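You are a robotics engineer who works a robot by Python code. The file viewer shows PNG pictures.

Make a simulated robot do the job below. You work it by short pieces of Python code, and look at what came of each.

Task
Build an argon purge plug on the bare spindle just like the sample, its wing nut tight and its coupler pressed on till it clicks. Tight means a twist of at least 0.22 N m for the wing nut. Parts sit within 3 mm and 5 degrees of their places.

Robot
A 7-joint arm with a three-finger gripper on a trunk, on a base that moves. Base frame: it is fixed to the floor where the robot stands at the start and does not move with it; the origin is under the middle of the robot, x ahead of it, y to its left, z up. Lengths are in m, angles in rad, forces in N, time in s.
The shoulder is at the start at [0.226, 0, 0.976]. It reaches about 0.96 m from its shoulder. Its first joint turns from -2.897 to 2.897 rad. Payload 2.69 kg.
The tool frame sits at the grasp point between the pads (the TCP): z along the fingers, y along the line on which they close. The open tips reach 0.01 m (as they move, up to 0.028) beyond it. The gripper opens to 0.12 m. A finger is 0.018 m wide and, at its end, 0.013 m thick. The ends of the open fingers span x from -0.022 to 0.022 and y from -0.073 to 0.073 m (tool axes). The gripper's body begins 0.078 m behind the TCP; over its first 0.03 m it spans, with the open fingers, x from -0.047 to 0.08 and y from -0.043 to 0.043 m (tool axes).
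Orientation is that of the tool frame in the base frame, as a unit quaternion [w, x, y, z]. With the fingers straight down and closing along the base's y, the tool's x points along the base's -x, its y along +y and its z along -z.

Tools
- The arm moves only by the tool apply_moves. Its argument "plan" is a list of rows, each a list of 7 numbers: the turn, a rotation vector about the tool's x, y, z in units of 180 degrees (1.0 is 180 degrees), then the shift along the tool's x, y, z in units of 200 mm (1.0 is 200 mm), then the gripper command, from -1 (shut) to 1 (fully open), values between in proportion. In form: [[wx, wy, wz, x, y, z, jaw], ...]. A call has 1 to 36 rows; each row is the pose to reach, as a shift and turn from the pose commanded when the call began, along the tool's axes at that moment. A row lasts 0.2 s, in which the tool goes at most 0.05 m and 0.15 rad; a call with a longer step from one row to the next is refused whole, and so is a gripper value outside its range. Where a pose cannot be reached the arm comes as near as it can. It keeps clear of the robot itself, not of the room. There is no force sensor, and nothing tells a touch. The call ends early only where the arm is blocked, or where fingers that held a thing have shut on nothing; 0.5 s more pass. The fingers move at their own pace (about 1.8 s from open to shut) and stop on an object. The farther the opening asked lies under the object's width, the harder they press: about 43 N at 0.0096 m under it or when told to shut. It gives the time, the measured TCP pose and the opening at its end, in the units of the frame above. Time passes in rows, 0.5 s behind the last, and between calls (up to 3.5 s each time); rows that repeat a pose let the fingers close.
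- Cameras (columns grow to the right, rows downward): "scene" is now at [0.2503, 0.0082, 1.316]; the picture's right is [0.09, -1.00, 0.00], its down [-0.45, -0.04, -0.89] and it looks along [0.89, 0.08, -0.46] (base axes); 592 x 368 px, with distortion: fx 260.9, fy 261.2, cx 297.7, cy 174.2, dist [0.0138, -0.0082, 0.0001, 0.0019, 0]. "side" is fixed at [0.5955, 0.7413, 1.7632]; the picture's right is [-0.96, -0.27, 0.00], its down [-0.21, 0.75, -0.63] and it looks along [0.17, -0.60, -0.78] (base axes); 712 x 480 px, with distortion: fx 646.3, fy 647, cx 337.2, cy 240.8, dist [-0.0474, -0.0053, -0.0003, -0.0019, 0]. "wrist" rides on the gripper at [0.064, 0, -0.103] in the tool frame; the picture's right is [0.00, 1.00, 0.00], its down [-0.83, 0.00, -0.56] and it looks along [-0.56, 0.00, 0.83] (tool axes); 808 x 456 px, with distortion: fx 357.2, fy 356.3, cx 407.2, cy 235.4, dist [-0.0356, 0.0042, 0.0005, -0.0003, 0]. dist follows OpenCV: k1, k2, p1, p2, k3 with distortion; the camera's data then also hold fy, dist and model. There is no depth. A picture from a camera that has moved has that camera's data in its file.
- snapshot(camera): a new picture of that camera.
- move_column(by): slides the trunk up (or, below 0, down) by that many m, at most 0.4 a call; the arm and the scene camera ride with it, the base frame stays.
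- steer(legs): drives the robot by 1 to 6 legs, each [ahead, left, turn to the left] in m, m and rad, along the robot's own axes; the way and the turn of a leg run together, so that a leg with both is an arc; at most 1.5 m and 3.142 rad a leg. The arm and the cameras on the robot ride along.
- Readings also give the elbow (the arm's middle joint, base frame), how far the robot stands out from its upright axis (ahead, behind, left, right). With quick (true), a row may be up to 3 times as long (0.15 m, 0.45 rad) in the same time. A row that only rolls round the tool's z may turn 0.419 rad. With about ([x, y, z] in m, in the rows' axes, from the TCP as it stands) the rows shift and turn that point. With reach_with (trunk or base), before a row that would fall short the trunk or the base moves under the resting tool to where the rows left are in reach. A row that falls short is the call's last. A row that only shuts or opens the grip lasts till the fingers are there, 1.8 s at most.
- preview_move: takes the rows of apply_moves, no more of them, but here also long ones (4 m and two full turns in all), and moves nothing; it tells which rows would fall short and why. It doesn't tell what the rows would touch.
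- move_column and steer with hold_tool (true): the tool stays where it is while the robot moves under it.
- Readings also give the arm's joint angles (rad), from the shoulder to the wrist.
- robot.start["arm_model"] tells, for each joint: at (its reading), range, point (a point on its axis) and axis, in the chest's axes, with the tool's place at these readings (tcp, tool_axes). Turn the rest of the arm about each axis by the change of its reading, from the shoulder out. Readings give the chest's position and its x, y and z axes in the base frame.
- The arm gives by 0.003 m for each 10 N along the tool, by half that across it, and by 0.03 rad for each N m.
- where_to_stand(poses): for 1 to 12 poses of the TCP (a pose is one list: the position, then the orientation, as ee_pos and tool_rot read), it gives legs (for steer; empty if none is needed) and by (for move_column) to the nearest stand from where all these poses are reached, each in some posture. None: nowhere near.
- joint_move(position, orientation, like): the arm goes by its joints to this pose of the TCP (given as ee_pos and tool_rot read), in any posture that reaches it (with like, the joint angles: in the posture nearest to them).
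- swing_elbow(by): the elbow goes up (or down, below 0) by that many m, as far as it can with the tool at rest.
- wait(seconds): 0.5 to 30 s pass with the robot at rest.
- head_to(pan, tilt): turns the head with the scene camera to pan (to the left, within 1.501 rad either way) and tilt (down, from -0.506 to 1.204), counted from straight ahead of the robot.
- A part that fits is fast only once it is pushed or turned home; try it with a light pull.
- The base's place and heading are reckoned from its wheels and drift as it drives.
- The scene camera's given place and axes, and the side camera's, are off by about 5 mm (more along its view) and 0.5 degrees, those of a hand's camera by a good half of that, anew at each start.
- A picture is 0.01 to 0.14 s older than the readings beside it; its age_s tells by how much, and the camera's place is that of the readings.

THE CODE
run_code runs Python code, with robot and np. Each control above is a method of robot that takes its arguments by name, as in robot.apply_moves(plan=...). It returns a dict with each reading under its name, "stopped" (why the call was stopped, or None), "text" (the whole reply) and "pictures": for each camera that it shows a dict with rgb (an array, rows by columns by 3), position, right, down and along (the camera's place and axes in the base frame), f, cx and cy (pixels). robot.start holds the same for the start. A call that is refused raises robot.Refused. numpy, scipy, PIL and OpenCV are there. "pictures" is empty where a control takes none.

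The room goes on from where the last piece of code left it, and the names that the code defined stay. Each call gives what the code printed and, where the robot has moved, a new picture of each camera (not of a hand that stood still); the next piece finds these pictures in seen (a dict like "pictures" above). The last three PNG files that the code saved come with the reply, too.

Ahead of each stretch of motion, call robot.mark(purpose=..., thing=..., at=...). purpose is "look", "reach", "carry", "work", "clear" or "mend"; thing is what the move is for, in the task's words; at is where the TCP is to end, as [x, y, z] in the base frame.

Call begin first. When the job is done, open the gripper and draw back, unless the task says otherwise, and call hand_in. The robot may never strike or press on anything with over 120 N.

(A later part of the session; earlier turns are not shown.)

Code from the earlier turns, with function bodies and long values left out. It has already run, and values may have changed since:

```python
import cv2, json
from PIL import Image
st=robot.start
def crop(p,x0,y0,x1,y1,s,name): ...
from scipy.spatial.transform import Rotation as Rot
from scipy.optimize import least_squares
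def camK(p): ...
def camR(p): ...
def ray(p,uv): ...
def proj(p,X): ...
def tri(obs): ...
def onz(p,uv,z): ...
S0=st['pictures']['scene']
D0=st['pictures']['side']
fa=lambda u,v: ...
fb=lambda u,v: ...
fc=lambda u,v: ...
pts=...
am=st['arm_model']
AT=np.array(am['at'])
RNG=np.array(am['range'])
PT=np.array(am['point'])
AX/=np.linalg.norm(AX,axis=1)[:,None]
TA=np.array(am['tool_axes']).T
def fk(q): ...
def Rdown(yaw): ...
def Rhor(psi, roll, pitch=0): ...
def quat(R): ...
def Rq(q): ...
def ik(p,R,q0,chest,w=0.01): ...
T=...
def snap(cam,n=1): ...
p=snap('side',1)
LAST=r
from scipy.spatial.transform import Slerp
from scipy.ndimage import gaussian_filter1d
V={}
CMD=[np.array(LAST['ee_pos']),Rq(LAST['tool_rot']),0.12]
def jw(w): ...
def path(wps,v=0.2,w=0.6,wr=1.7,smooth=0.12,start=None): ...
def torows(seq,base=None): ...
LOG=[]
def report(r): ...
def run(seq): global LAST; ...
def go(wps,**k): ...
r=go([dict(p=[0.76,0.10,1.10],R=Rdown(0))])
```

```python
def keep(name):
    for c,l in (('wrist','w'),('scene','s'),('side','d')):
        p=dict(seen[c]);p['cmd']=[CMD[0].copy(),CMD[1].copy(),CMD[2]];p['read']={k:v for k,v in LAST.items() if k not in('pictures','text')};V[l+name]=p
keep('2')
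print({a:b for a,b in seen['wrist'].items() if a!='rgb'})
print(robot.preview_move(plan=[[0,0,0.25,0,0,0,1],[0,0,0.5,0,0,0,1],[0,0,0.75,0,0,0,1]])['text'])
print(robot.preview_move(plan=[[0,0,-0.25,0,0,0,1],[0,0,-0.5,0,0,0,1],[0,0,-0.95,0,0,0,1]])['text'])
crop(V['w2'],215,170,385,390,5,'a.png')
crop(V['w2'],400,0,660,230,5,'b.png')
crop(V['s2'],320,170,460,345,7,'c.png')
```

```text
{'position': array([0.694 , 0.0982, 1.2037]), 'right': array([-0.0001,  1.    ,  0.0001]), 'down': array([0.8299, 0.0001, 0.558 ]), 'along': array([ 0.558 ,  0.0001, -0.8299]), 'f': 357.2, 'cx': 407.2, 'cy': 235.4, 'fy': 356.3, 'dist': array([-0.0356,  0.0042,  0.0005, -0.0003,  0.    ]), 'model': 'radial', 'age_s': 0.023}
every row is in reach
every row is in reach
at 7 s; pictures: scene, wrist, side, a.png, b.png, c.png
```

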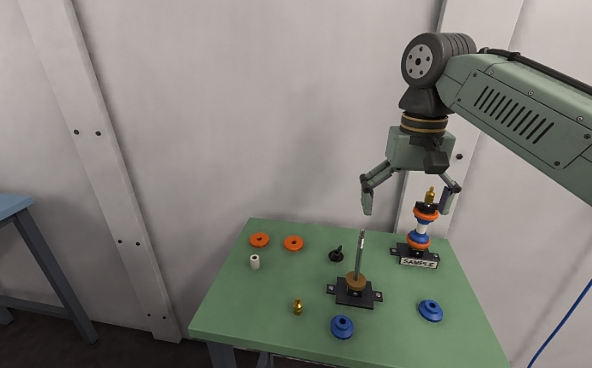

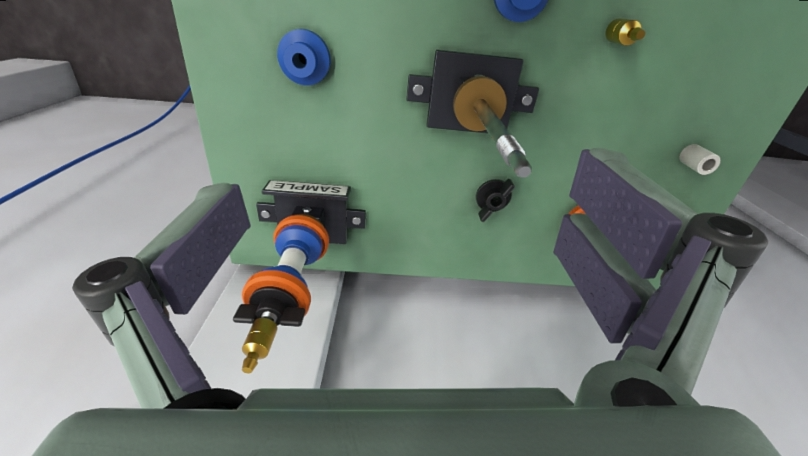

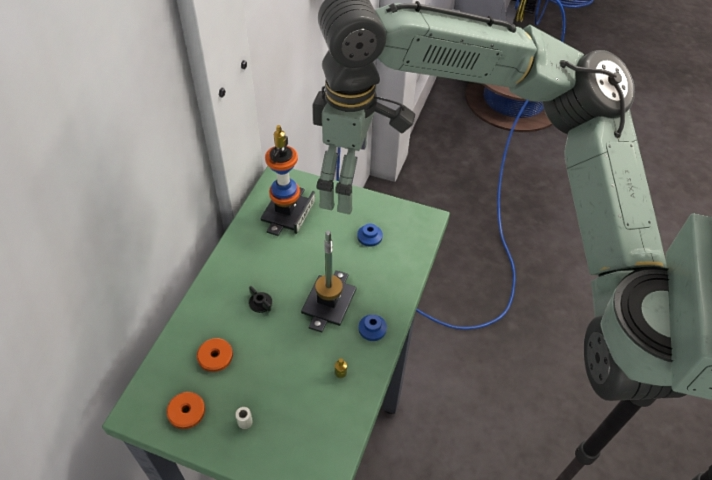

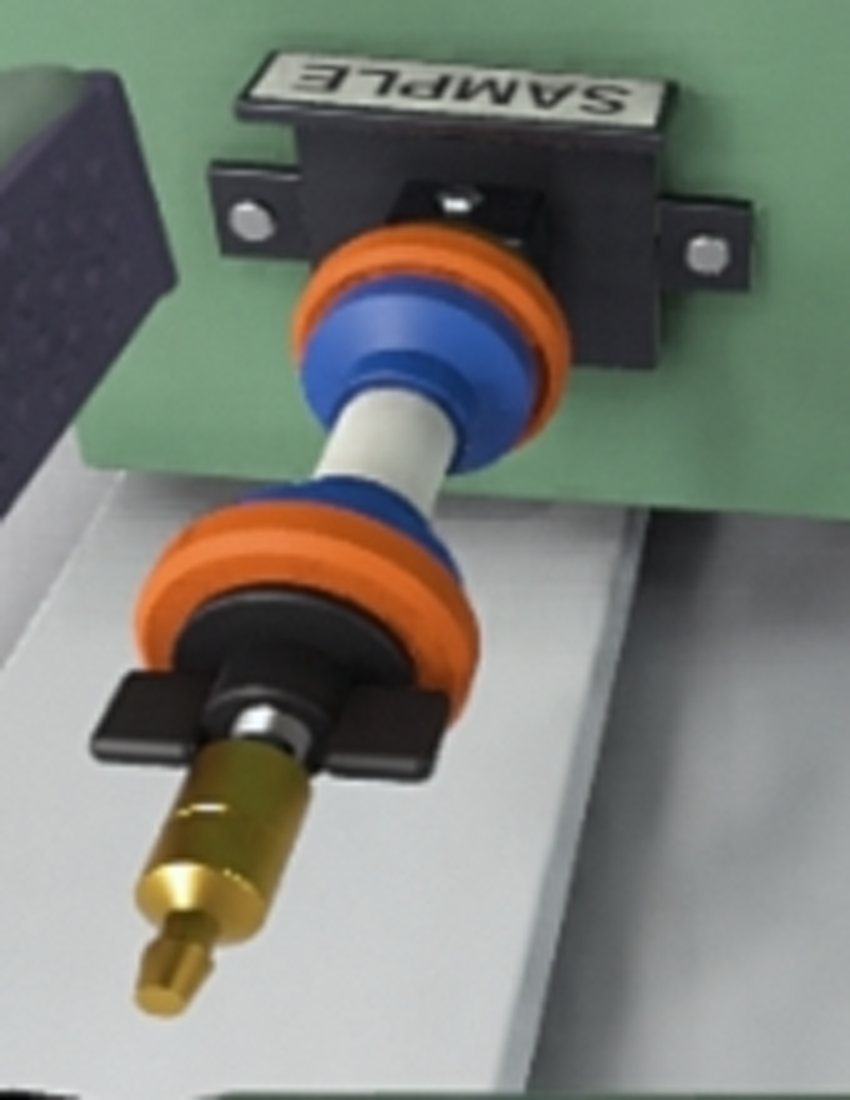

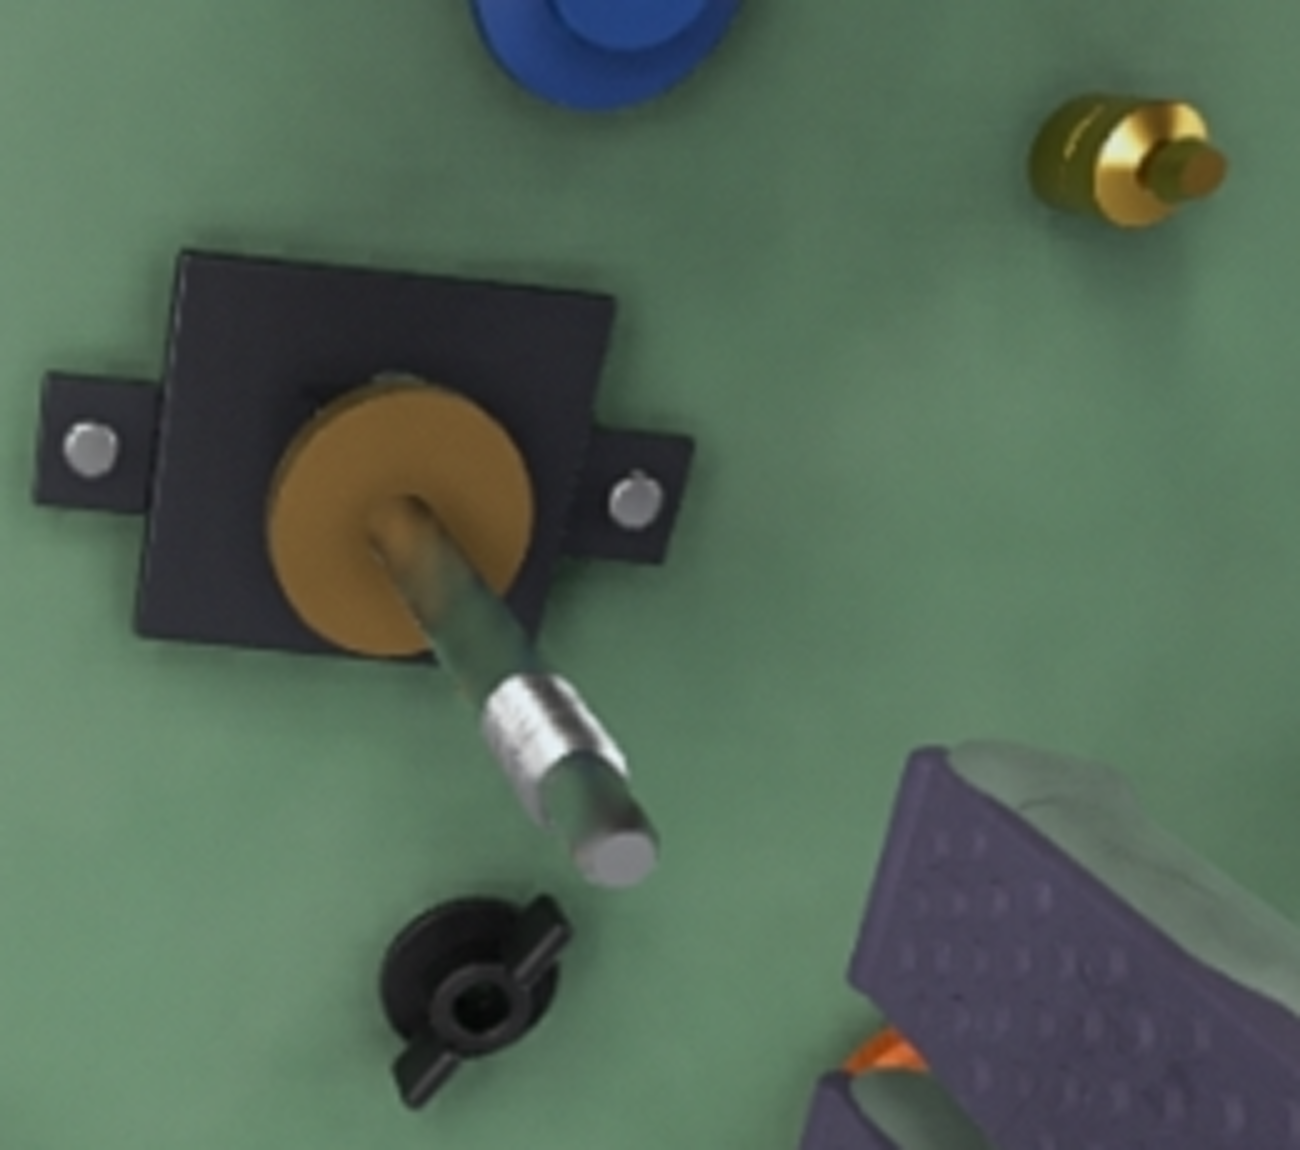

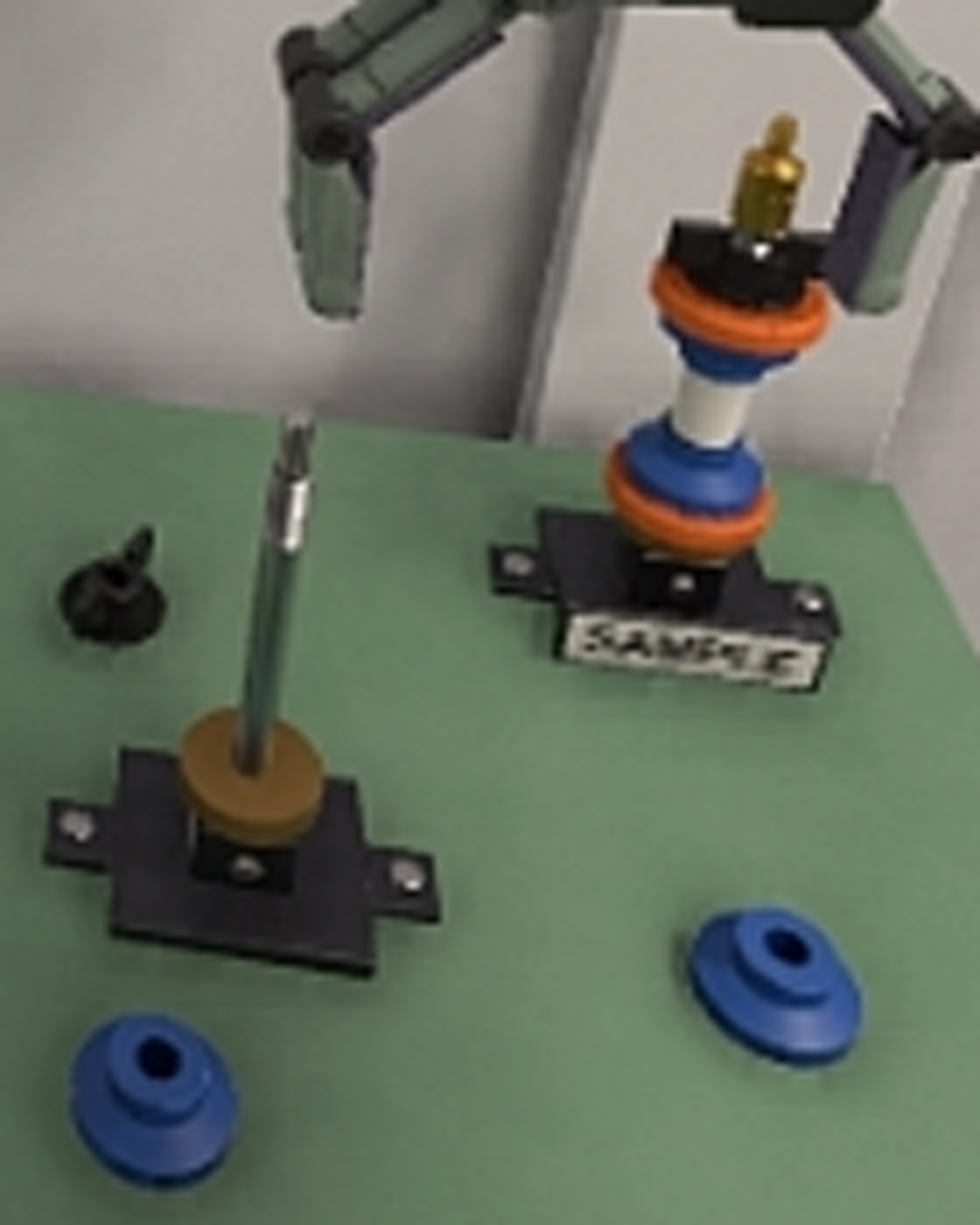

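```python
r=go([dict(p=[0.865,0.245,1.065],R=Rdown(55),g=0.09),dict(p=[0.913,0.315,0.95],R=Rdown(90),g=0.074)])
print(r['text'])
```

```text
t 10.5 pos [0.9111, 0.3132, 0.9492] err mm [-1.9 -1.8 -0.8] rot err [ 0.0028 -0.     -0.0042] grip 0.0731 stopped None
   q [0.567, 1.775, -1.4, 1.326, 1.735, -1.782, -0.775] elbow [0.6379, 0.0878, 1.1052] chest [0.2249, 0.2478, 1.0254]
clock: 10.5
ee_pos: [0.9111, 0.3132, 0.9492]
tool_rot: [0.001, -0.706, 0.709, 0.001]
grip_width: 0.0731
joint angles: [0.567, 1.775, -1.4, 1.326, 1.735, -1.782, -0.775]
elbow: [0.6379, 0.0878, 1.1052]
joints allow a turn about the tool's z of: [3.84, -2.094]
trunk travel left (down, up): [-0.603, 0.01]
robot x, y, heading: [0.0978, 0.2493, 0.004]
stands out: [0.869, 0.306, 0.306, 0.306]
chest position: [0.2249, 0.2478, 1.0254]
chest axes: [[1.0, -0.0019, 0.0], [0.0019, 1.0, 0.0], [0.0, 0.0, 1.0]]
head pan, tilt: [0.087, 0.473]
at 11 s; pictures: scene, wrist, side
```

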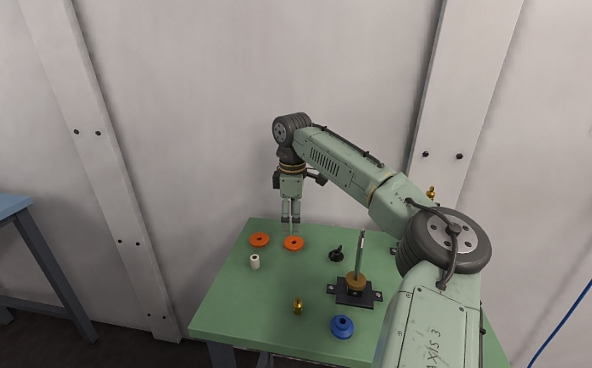

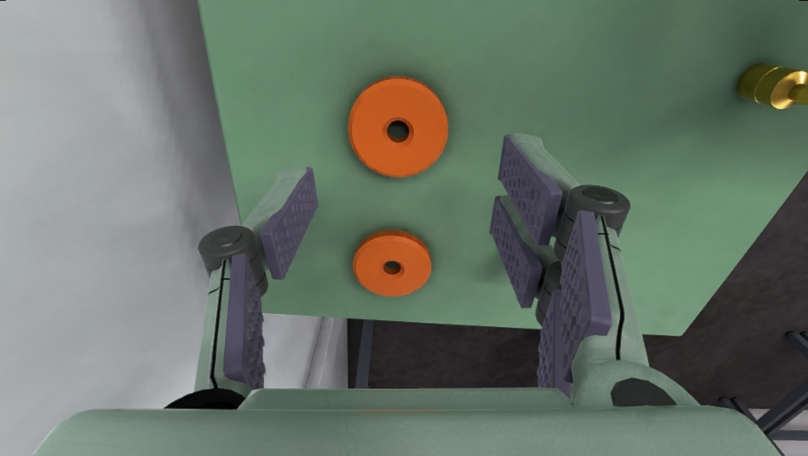

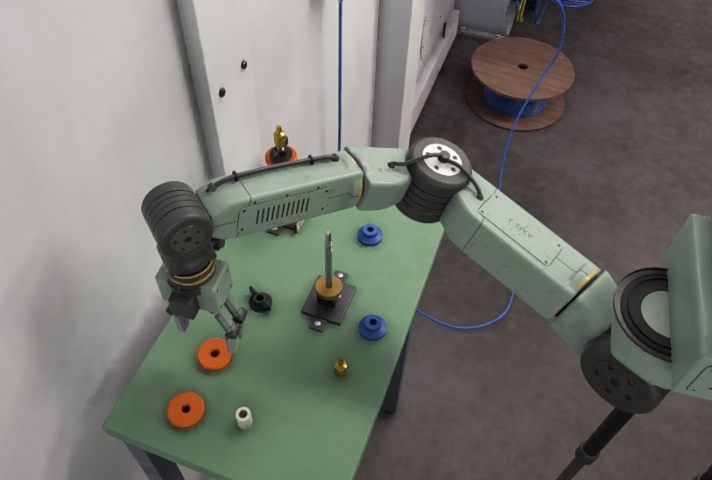

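```python
keep('3')
def jac(q):
    p,R,_=fk(q);J=np.zeros((6,7))
    for i in range(7):
        d=q.copy();d[i]+=1e-5;p2,R2,_=fk(d);J[:3,i]=(p2-p)/1e-5;J[3:,i]=Rot.from_matrix(R2@R.T).as_rotvec()/1e-5
    return J,p,R
CH=np.array([0.2249,0.2483,1.026])
def simq(seq,q):
    q=np.array(q,float);out=[]
    for p,R,g in seq:
        for it in range(12):
            J,a,b=jac(q);e=np.r_[p-CH-a,Rot.from_matrix(R@b.T).as_rotvec()]
            if np.linalg.norm(e)<1e-4:break
            dq=J.T@np.linalg.solve(J@J.T+1e-5*np.eye(6),e)
            lim=((q+dq<RNG[:,0])|(q+dq>RNG[:,1]))
            if lim.any():
                J[:,lim]=0;dq=J.T@np.linalg.solve(J@J.T+1e-4*np.eye(6),e)
            q=np.clip(q+0.7*dq,RNG[:,0],RNG[:,1])
        out.append((q.copy(),np.linalg.norm(e)))
    return out
sq=path([dict(p=[0.865,0.245,1.065],R=Rdown(55),g=0.09),dict(p=[0.913,0.315,0.95],R=Rdown(90),g=0.074)],start=LOG[0][0])
print(simq(sq,LOG[0][1]['joint angles'])[-1],LAST['joint angles'])
sq=path([dict(p=[0.913,0.315,0.882])])
q=simq(sq,LAST['joint angles'])[-1][0];print(q,fk(q)[2]+CH)
crop(V['w3'],330,60,470,310,5,'a.png')
crop(V['d3'],130,120,490,380,3,'b.png')
crop(V['s3'],260,100,490,300,5,'c.png')
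```

```text
(array([ 0.5621,  1.7797, -1.4097,  1.3153,  1.7361, -1.7765, -0.7835]), np.float64(9.318761376640307e-05)) [0.567, 1.775, -1.4, 1.326, 1.735, -1.782, -0.775]
[ 0.5858  1.6853 -1.4686  1.3865  1.6654 -1.6917 -0.7586] [[0.3249 0.2483 1.126 ]
 [0.3249 0.2483 1.026 ]
 [0.4143 0.189  1.0383]
 [0.642  0.08   1.0707]
 [0.7459 0.1386 1.088 ]
 [0.913  0.3149 1.1175]
 [0.913  0.315  1.0475]]
at 11 s; pictures: a.png, b.png, c.png
```

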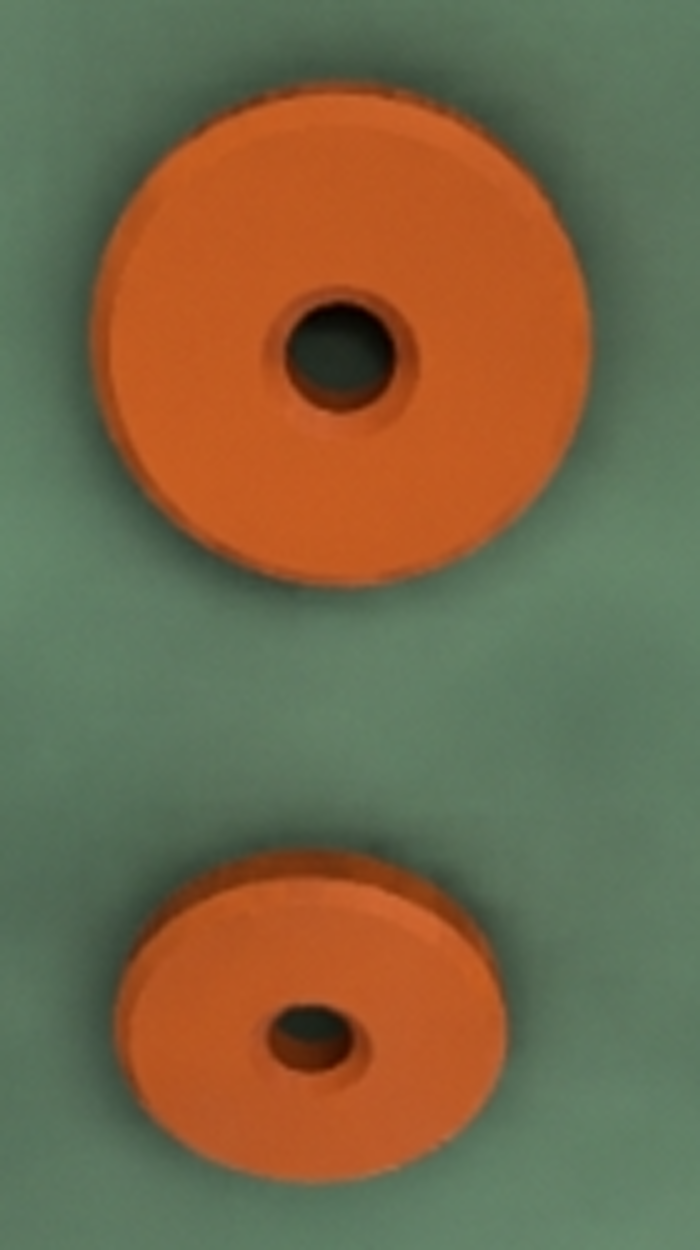

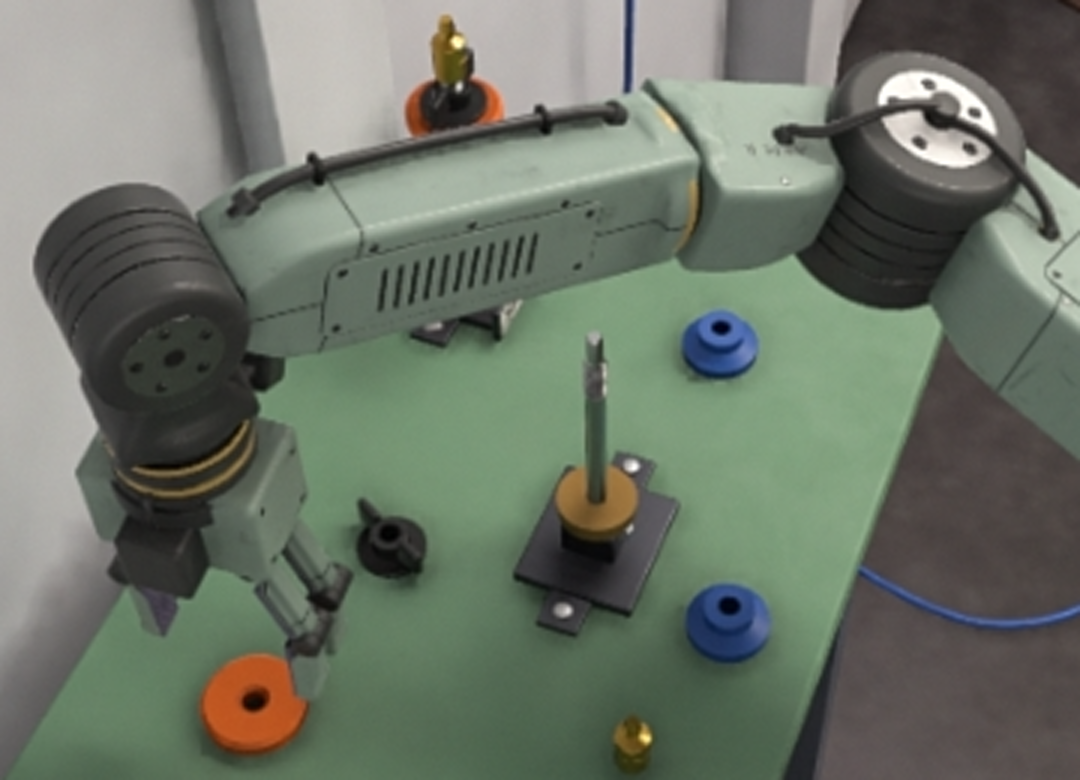

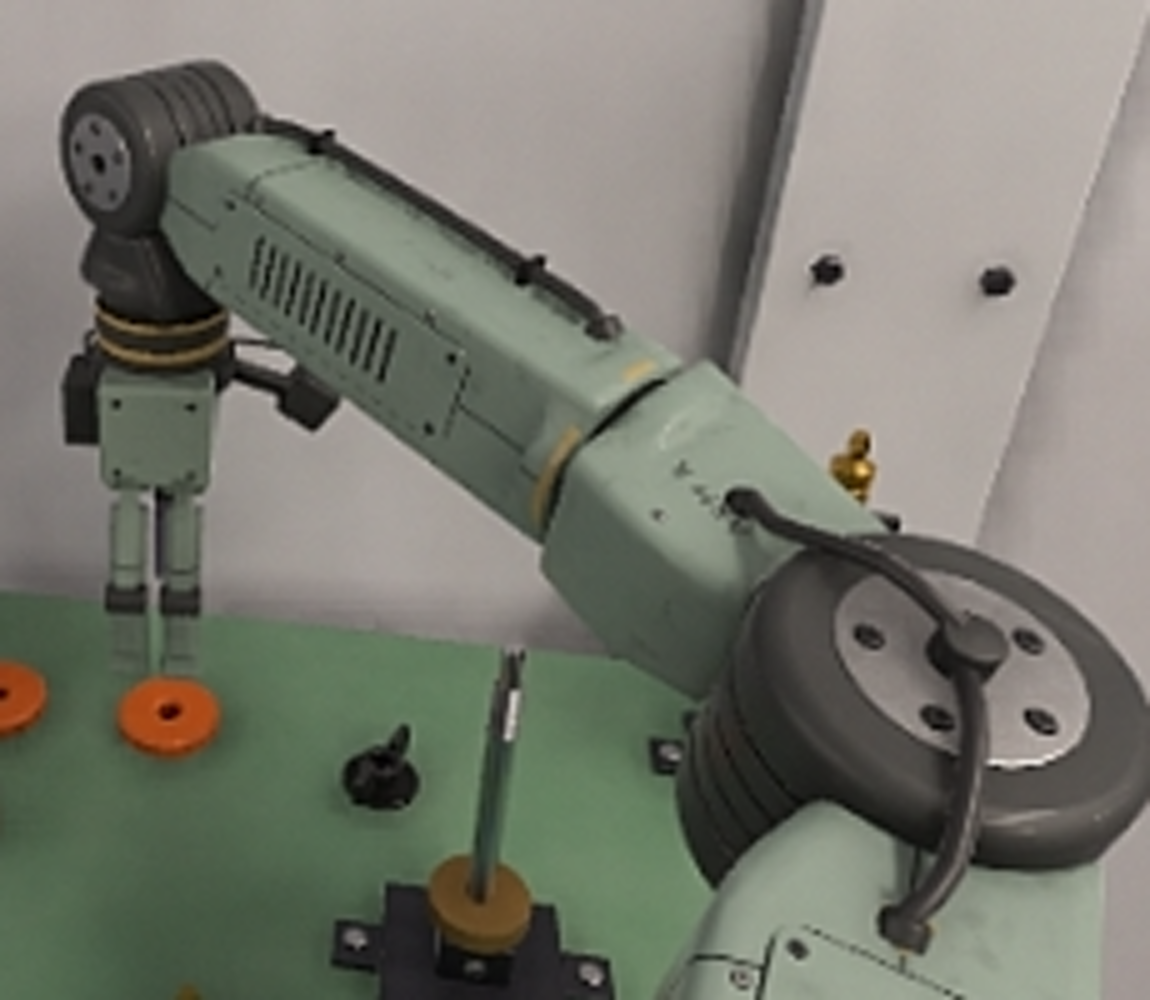

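```python
def toolcam(dx=np.zeros(6)):
    p={k:V['w2'][k] for k in('f','fy','cx','cy','dist')}
    R=np.array([[0,1,0],[-0.8299,0,-0.558],[-0.558,0,0.8299]])
    R=R@Rot.from_rotvec(dx[3:]).as_matrix().T
    p.update(position=np.array([0.0637,0,-0.103])+dx[:3],right=R[0],down=R[1],along=R[2]);return p
def view(p,x0,y0,x1,y1,s,name,curves=(),pts=(),gamma=1.0,grid=0):
    im=np.asarray(p['rgb'] if isinstance(p,dict) else p)[y0:y1,x0:x1].astype(np.float32)
    im=255*(im/255)**gamma
    c=np.clip(cv2.resize(im,None,fx=s,fy=s,interpolation=cv2.INTER_CUBIC),0,255).astype(np.uint8).copy()
    T=lambda uv:((np.array(uv)-[x0,y0]+.5)*s-.5)
    if grid:
        for x in range((x0//grid+1)*grid,x1,grid):
            X=int(T((x,0))[0]);cv2.line(c,(X,0),(X,8),(255,255,0),1);cv2.putText(c,str(x),(X-12,20),0,0.4,(255,255,0),1)
        for y in range((y0//grid+1)*grid,y1,grid):
            Y=int(T((0,y))[1]);cv2.line(c,(0,Y),(8,Y),(255,255,0),1);cv2.putText(c,str(y),(10,Y+4),0,0.4,(255,255,0),1)
    cols=[(255,255,0),(0,255,255),(255,0,255),(255,0,0),(0,255,0)]
    for i,cu in enumerate(curves):
        cv2.polylines(c,[np.round(T(cu)*16).astype(np.int32)],False,cols[i%5],1,cv2.LINE_AA,4)
    for q in pts: cv2.circle(c,tuple(np.round(T(q)*16).astype(int)),32,(255,0,0),-1,cv2.LINE_AA,4)
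    if name: Image.fromarray(c).save(name)
    return c
def pads(cam,g,zt,L=0.037):
    out=[]
    for xa,xb,y in((-.009,.009,-g/2),(.004,.022,g/2),(-.022,-.004,g/2)):
        out.append(proj(cam,[[xa,y,zt],[xb,y,zt],[xb,y,zt-L],[xa,y,zt-L],[xa,y,zt]]))
    return out
tc=toolcam()
a=view(V['w2'],150,140,270,350,5,None,pads(tc,.12,.01),gamma=.6,grid=20);b=view(V['w2'],540,140,700,350,5,None,pads(tc,.12,.01),gamma=.6,grid=20)
Image.fromarray(np.hstack([a,b])).save('a.png')
a=view(V['w3'],250,120,340,320,6,None,pads(tc,.0731,.026),gamma=.6,grid=20);b=view(V['w3'],475,120,585,320,6,None,pads(tc,.0731,.026),gamma=.6,grid=20)
Image.fromarray(np.hstack([a,b])).save('b.png')
for k in('w2','w3'):
    p=V[k];R=Rq(p['read']['tool_rot']);print(R.T@(p['position']-p['read']['ee_pos']),camR(p)@R)
```

```text
[ 0.0624 -0.0018 -0.1035] [[ 0.0061  1.     -0.0021]
 [-0.831   0.0039 -0.5563]
 [-0.5563  0.0051  0.831 ]]
[ 0.0639 -0.0027 -0.104 ] [[ 0.0053  1.      0.0008]
 [-0.831   0.0048 -0.5563]
 [-0.5563  0.0023  0.831 ]]
at 11 s; pictures: a.png, b.png
```

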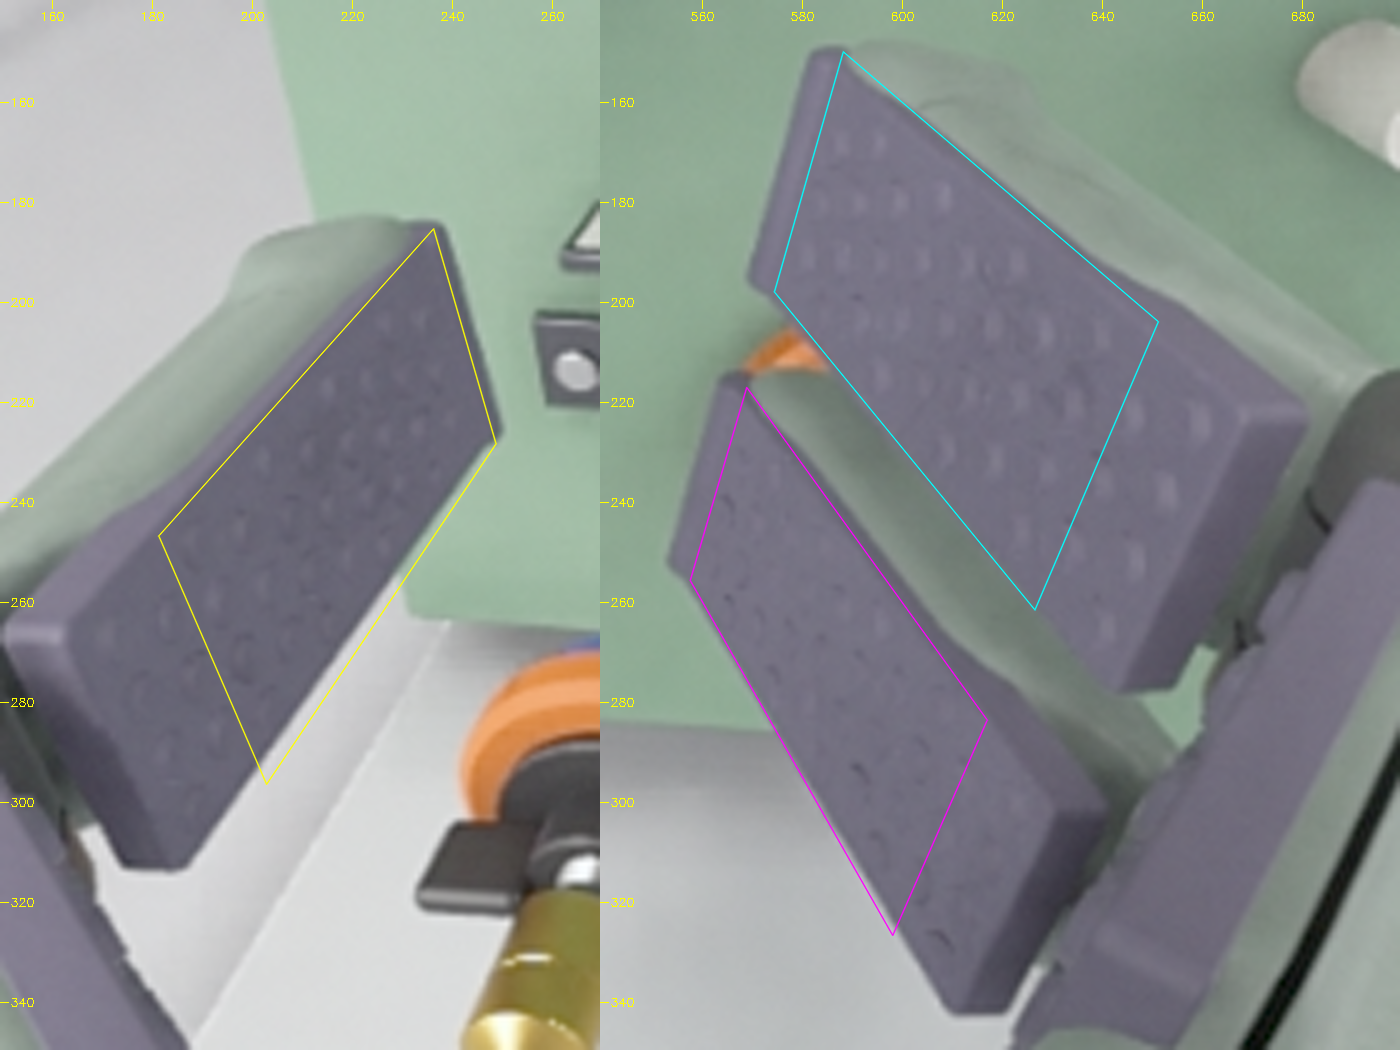

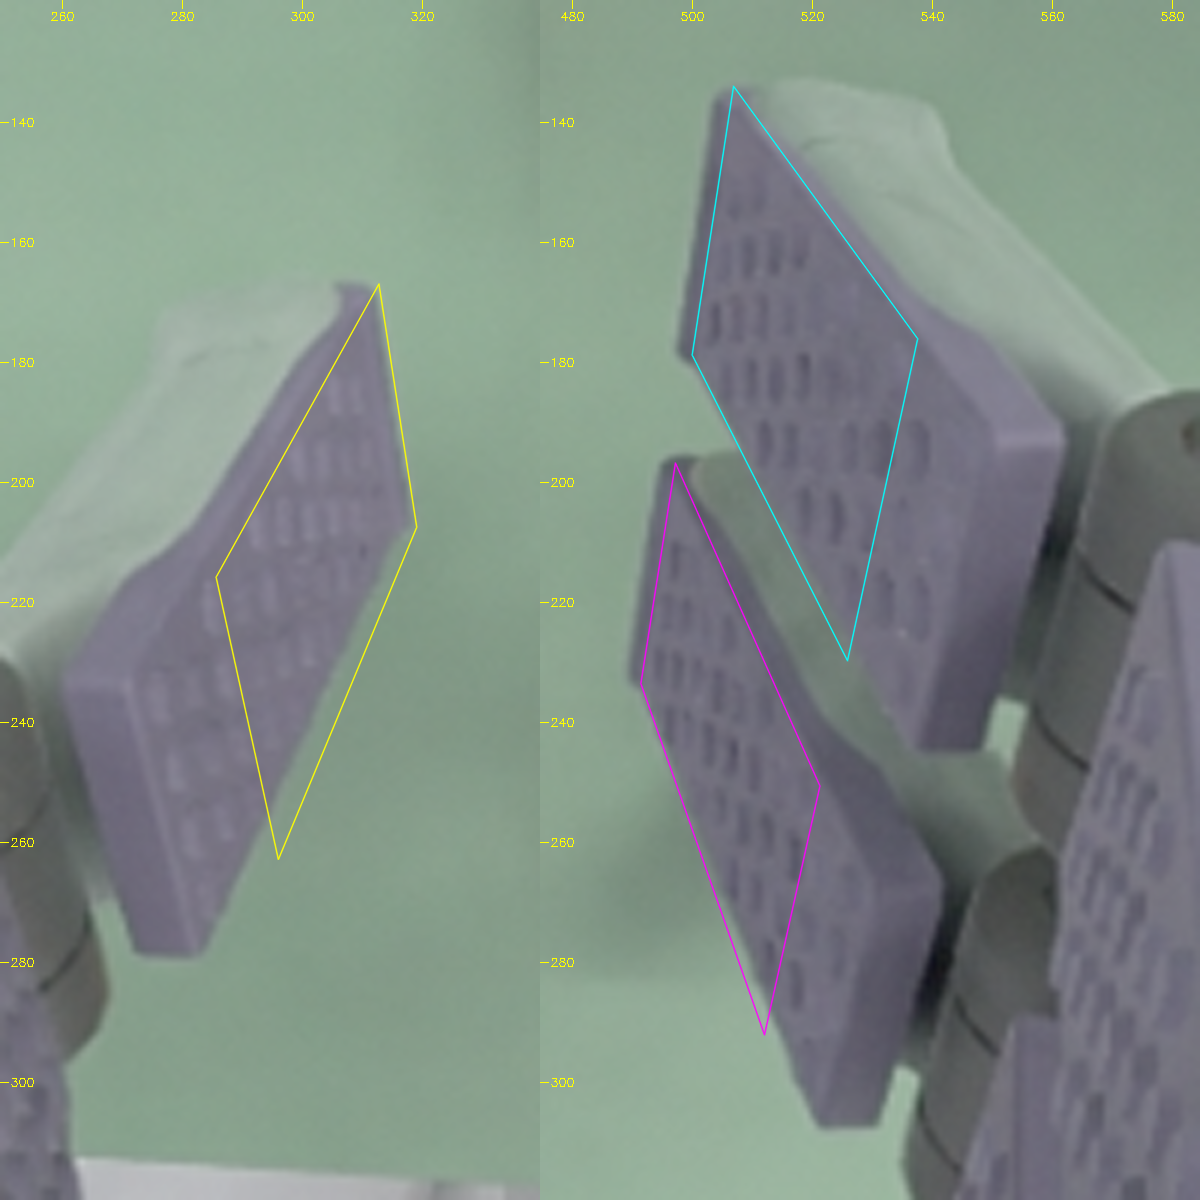

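```python
TC=toolcam()
def tool_from_cam(p):
    R=camR(p).T@camR(TC);return np.array(p['position'])-R@TC['position'],R
V['w0']=st['pictures']['wrist']
for k in('w0','w1','w2','w3'):
    t,R=tool_from_cam(V[k]);print(k,t,Rot.from_matrix(R@Rdown(90 if k=='w3' else 0).T).as_rotvec(),V[k]['position'])
for i in range(3):
    p=robot.snapshot(camera='wrist')['pictures']['wrist'];print(p['position'],p['right'],p['along'])
for k in('s1','s2','s3'):print(V[k]['position'],V[k]['right'],V[k]['along'])
for c,r in LOG:
    a,b,_=fk(np.array(r['joint angles']));A=np.array(r['chest axes']).T;print(A@a+r['chest position'],r['ee_pos'],Rot.from_matrix(A@b@c[1].T).as_rotvec())
```

```text
w0 [ 0.4807 -0.347   0.9994] [ 0.0008 -0.0001  0.0021] [ 0.417  -0.3472  1.1024]
w1 [ 0.5798 -0.0985  1.0505] [-0.0023  0.0009  0.0009] [ 0.5162 -0.0983  1.1536]
w2 [0.7577 0.0982 1.1007] [0.0001 0.     0.0001] [0.694  0.0982 1.2037]
w3 [0.9135 0.3128 0.95  ] [ 0.0008 -0.0008  0.001 ] [0.9135 0.249  1.053 ]
[0.9135 0.249  1.053 ] [-1.     -0.001  -0.0008] [ 0.      0.5586 -0.8294]
[0.9135 0.249  1.053 ] [-1.     -0.001  -0.0008] [ 0.      0.5586 -0.8294]
[0.9135 0.249  1.053 ] [-1.     -0.001  -0.0008] [ 0.      0.5586 -0.8294]
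[0.3506 0.2585 1.3653] [ 0.0852 -0.9964  0.0014] [ 0.8863  0.0752 -0.457 ]
[0.3497 0.2563 1.3655] [ 0.0853 -0.9964  0.    ] [ 0.8867  0.0759 -0.4562]
[0.3498 0.2563 1.3647] [ 0.0853 -0.9964  0.    ] [ 0.8866  0.0759 -0.4563]
[0.7573 0.0993 1.1006] [0.7566, 0.0994, 1.1003] [-0.0012 -0.0015 -0.0058]
[0.9104 0.3136 0.9502] [0.9111, 0.3132, 0.9492] [ 0.0031  0.0017 -0.0033]
at 11 s; pictures: none, as the robot has not moved
```

```python
from scipy.ndimage import map_coordinates
V['s0']=S0;V['d0']=D0
Dm=dict(D0);Dm['rgb']=np.median([V[k]['rgb'] for k in('d0','d1','d2')],0).astype(np.uint8);V['dm']=Dm
def blob(p,uv,rad,mode='bright'):
    im=np.asarray(p['rgb'],float).mean(2)
    if mode=='dark':im=-im
    uv=np.array(uv,float)
    for it in range(6):
        x0,y0=np.round(uv).astype(int);R=int(rad+1)
        ys,xs=np.mgrid[max(y0-R,0):min(y0+R+1,im.shape[0]),max(x0-R,0):min(x0+R+1,im.shape[1])]
        m=(xs-uv[0])**2+(ys-uv[1])**2<=rad**2;v=im[ys,xs]
        lo=np.percentile(v[m],25);hi=np.percentile(v[m],93)
        w=np.clip((v-lo)/(hi-lo)-0.25,0,0.5)*m
        uv=np.array([(w*xs).sum(),(w*ys).sum()])/w.sum()
    return uv
OBS=[]
def add(v,n,uv,s=0.5): 
    global OBS
    OBS=[o for o in OBS if (o[0],o[1])!=(v,n)];OBS.append((v,n,np.array(uv,float),s))
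def addb(v,n,uv,rad,mode='bright',s=0.4): add(v,n,blob(V[v],uv,rad,mode),s)
z=lambda x0,y0,s:(lambda u,v:(x0+(u+.5)/s-.5,y0+(v+.5)/s-.5))
# side
addb('dm','sc1',fa(438,1068),5);addb('dm','sc2',fa(552,826),4.5);addb('dm','sc3',fa(222,591),4.5)
for n in('tip','flange','blueR','blueL','or1','or2','white','coupler','samp_top'):
    add('dm',n,pts[n][0]);add('s0',n,pts[n][1])
for n,m in(('sc1','screw1'),('sc2','screw2'),('sc3','screw3')):addb('s0',n,pts[m][1],3)
addb('s0','sc4',fb(1076,469),3)
add('dm','nut',fc(548,137))
g=z(400,0,5);addb('w2','sc1',g(636,501),8);addb('w2','sc2',g(91,448),8)
add('w2','tip',g(618,858));add('w2','flange',g(402,524),.7);add('w2','coupler',g(1203,171));add('w2','nut',g(481,1008));addb('w2','blueR',(299,61),11,'dark');add('w2','white',(709,165),.8)
g=z(215,170,5);addb('w2','sc3',g(708,255),7);addb('w2','sc4',g(251,220),7);add('w2','samp_top',g(159,1001))
g=z(320,170,7)
for n,uv in dict(sc1=(77,826),sc2=(407,875),sc3=(517,565),sc4=(812,599)).items():addb('s2',n,g(*uv),3.2)
for n,uv in dict(tip=(298,424),flange=(252,764),blueR=(789,944),blueL=(158,1057),samp_top=(785,120),nut=(116,573)).items():add('s2',n,g(*uv))
g=z(330,60,5);add('w3','or1',g(340,361));add('w3','or2',g(311,1049))
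addb('w1','sc3',(512,353),5);addb('w1','sc4',(435,349),5);addb('w1','blueR',(511,258),9,'dark')
view(V['w1'],660,170,808,440,4,'a.png',grid=20)
view(V['s2'],235,220,330,325,10,'b.png',grid=20)
def sheet(items,name,h=14,s=6,cols=8):
    tiles=[]
    for v,n,uv,_ in items:
        im=np.pad(V[v]['rgb'],((40,40),(40,40),(0,0)));x,y=np.round(uv).astype(int)+40
        t=view(im,x-h,y-h,x+h,y+h,s,None,pts=[np.array(uv)+40]);cv2.putText(t,v+' '+n,(2,12),0,0.45,(255,255,0),1);tiles.append(t)
    while len(tiles)%cols:tiles.append(tiles[0]*0)
    Image.fromarray(np.vstack([np.hstack(tiles[i:i+cols]) for i in range(0,len(tiles),cols)])).save(name)
sheet(OBS,'c.png')
```

```text
at 11 s; pictures: a.png, b.png, c.png
```

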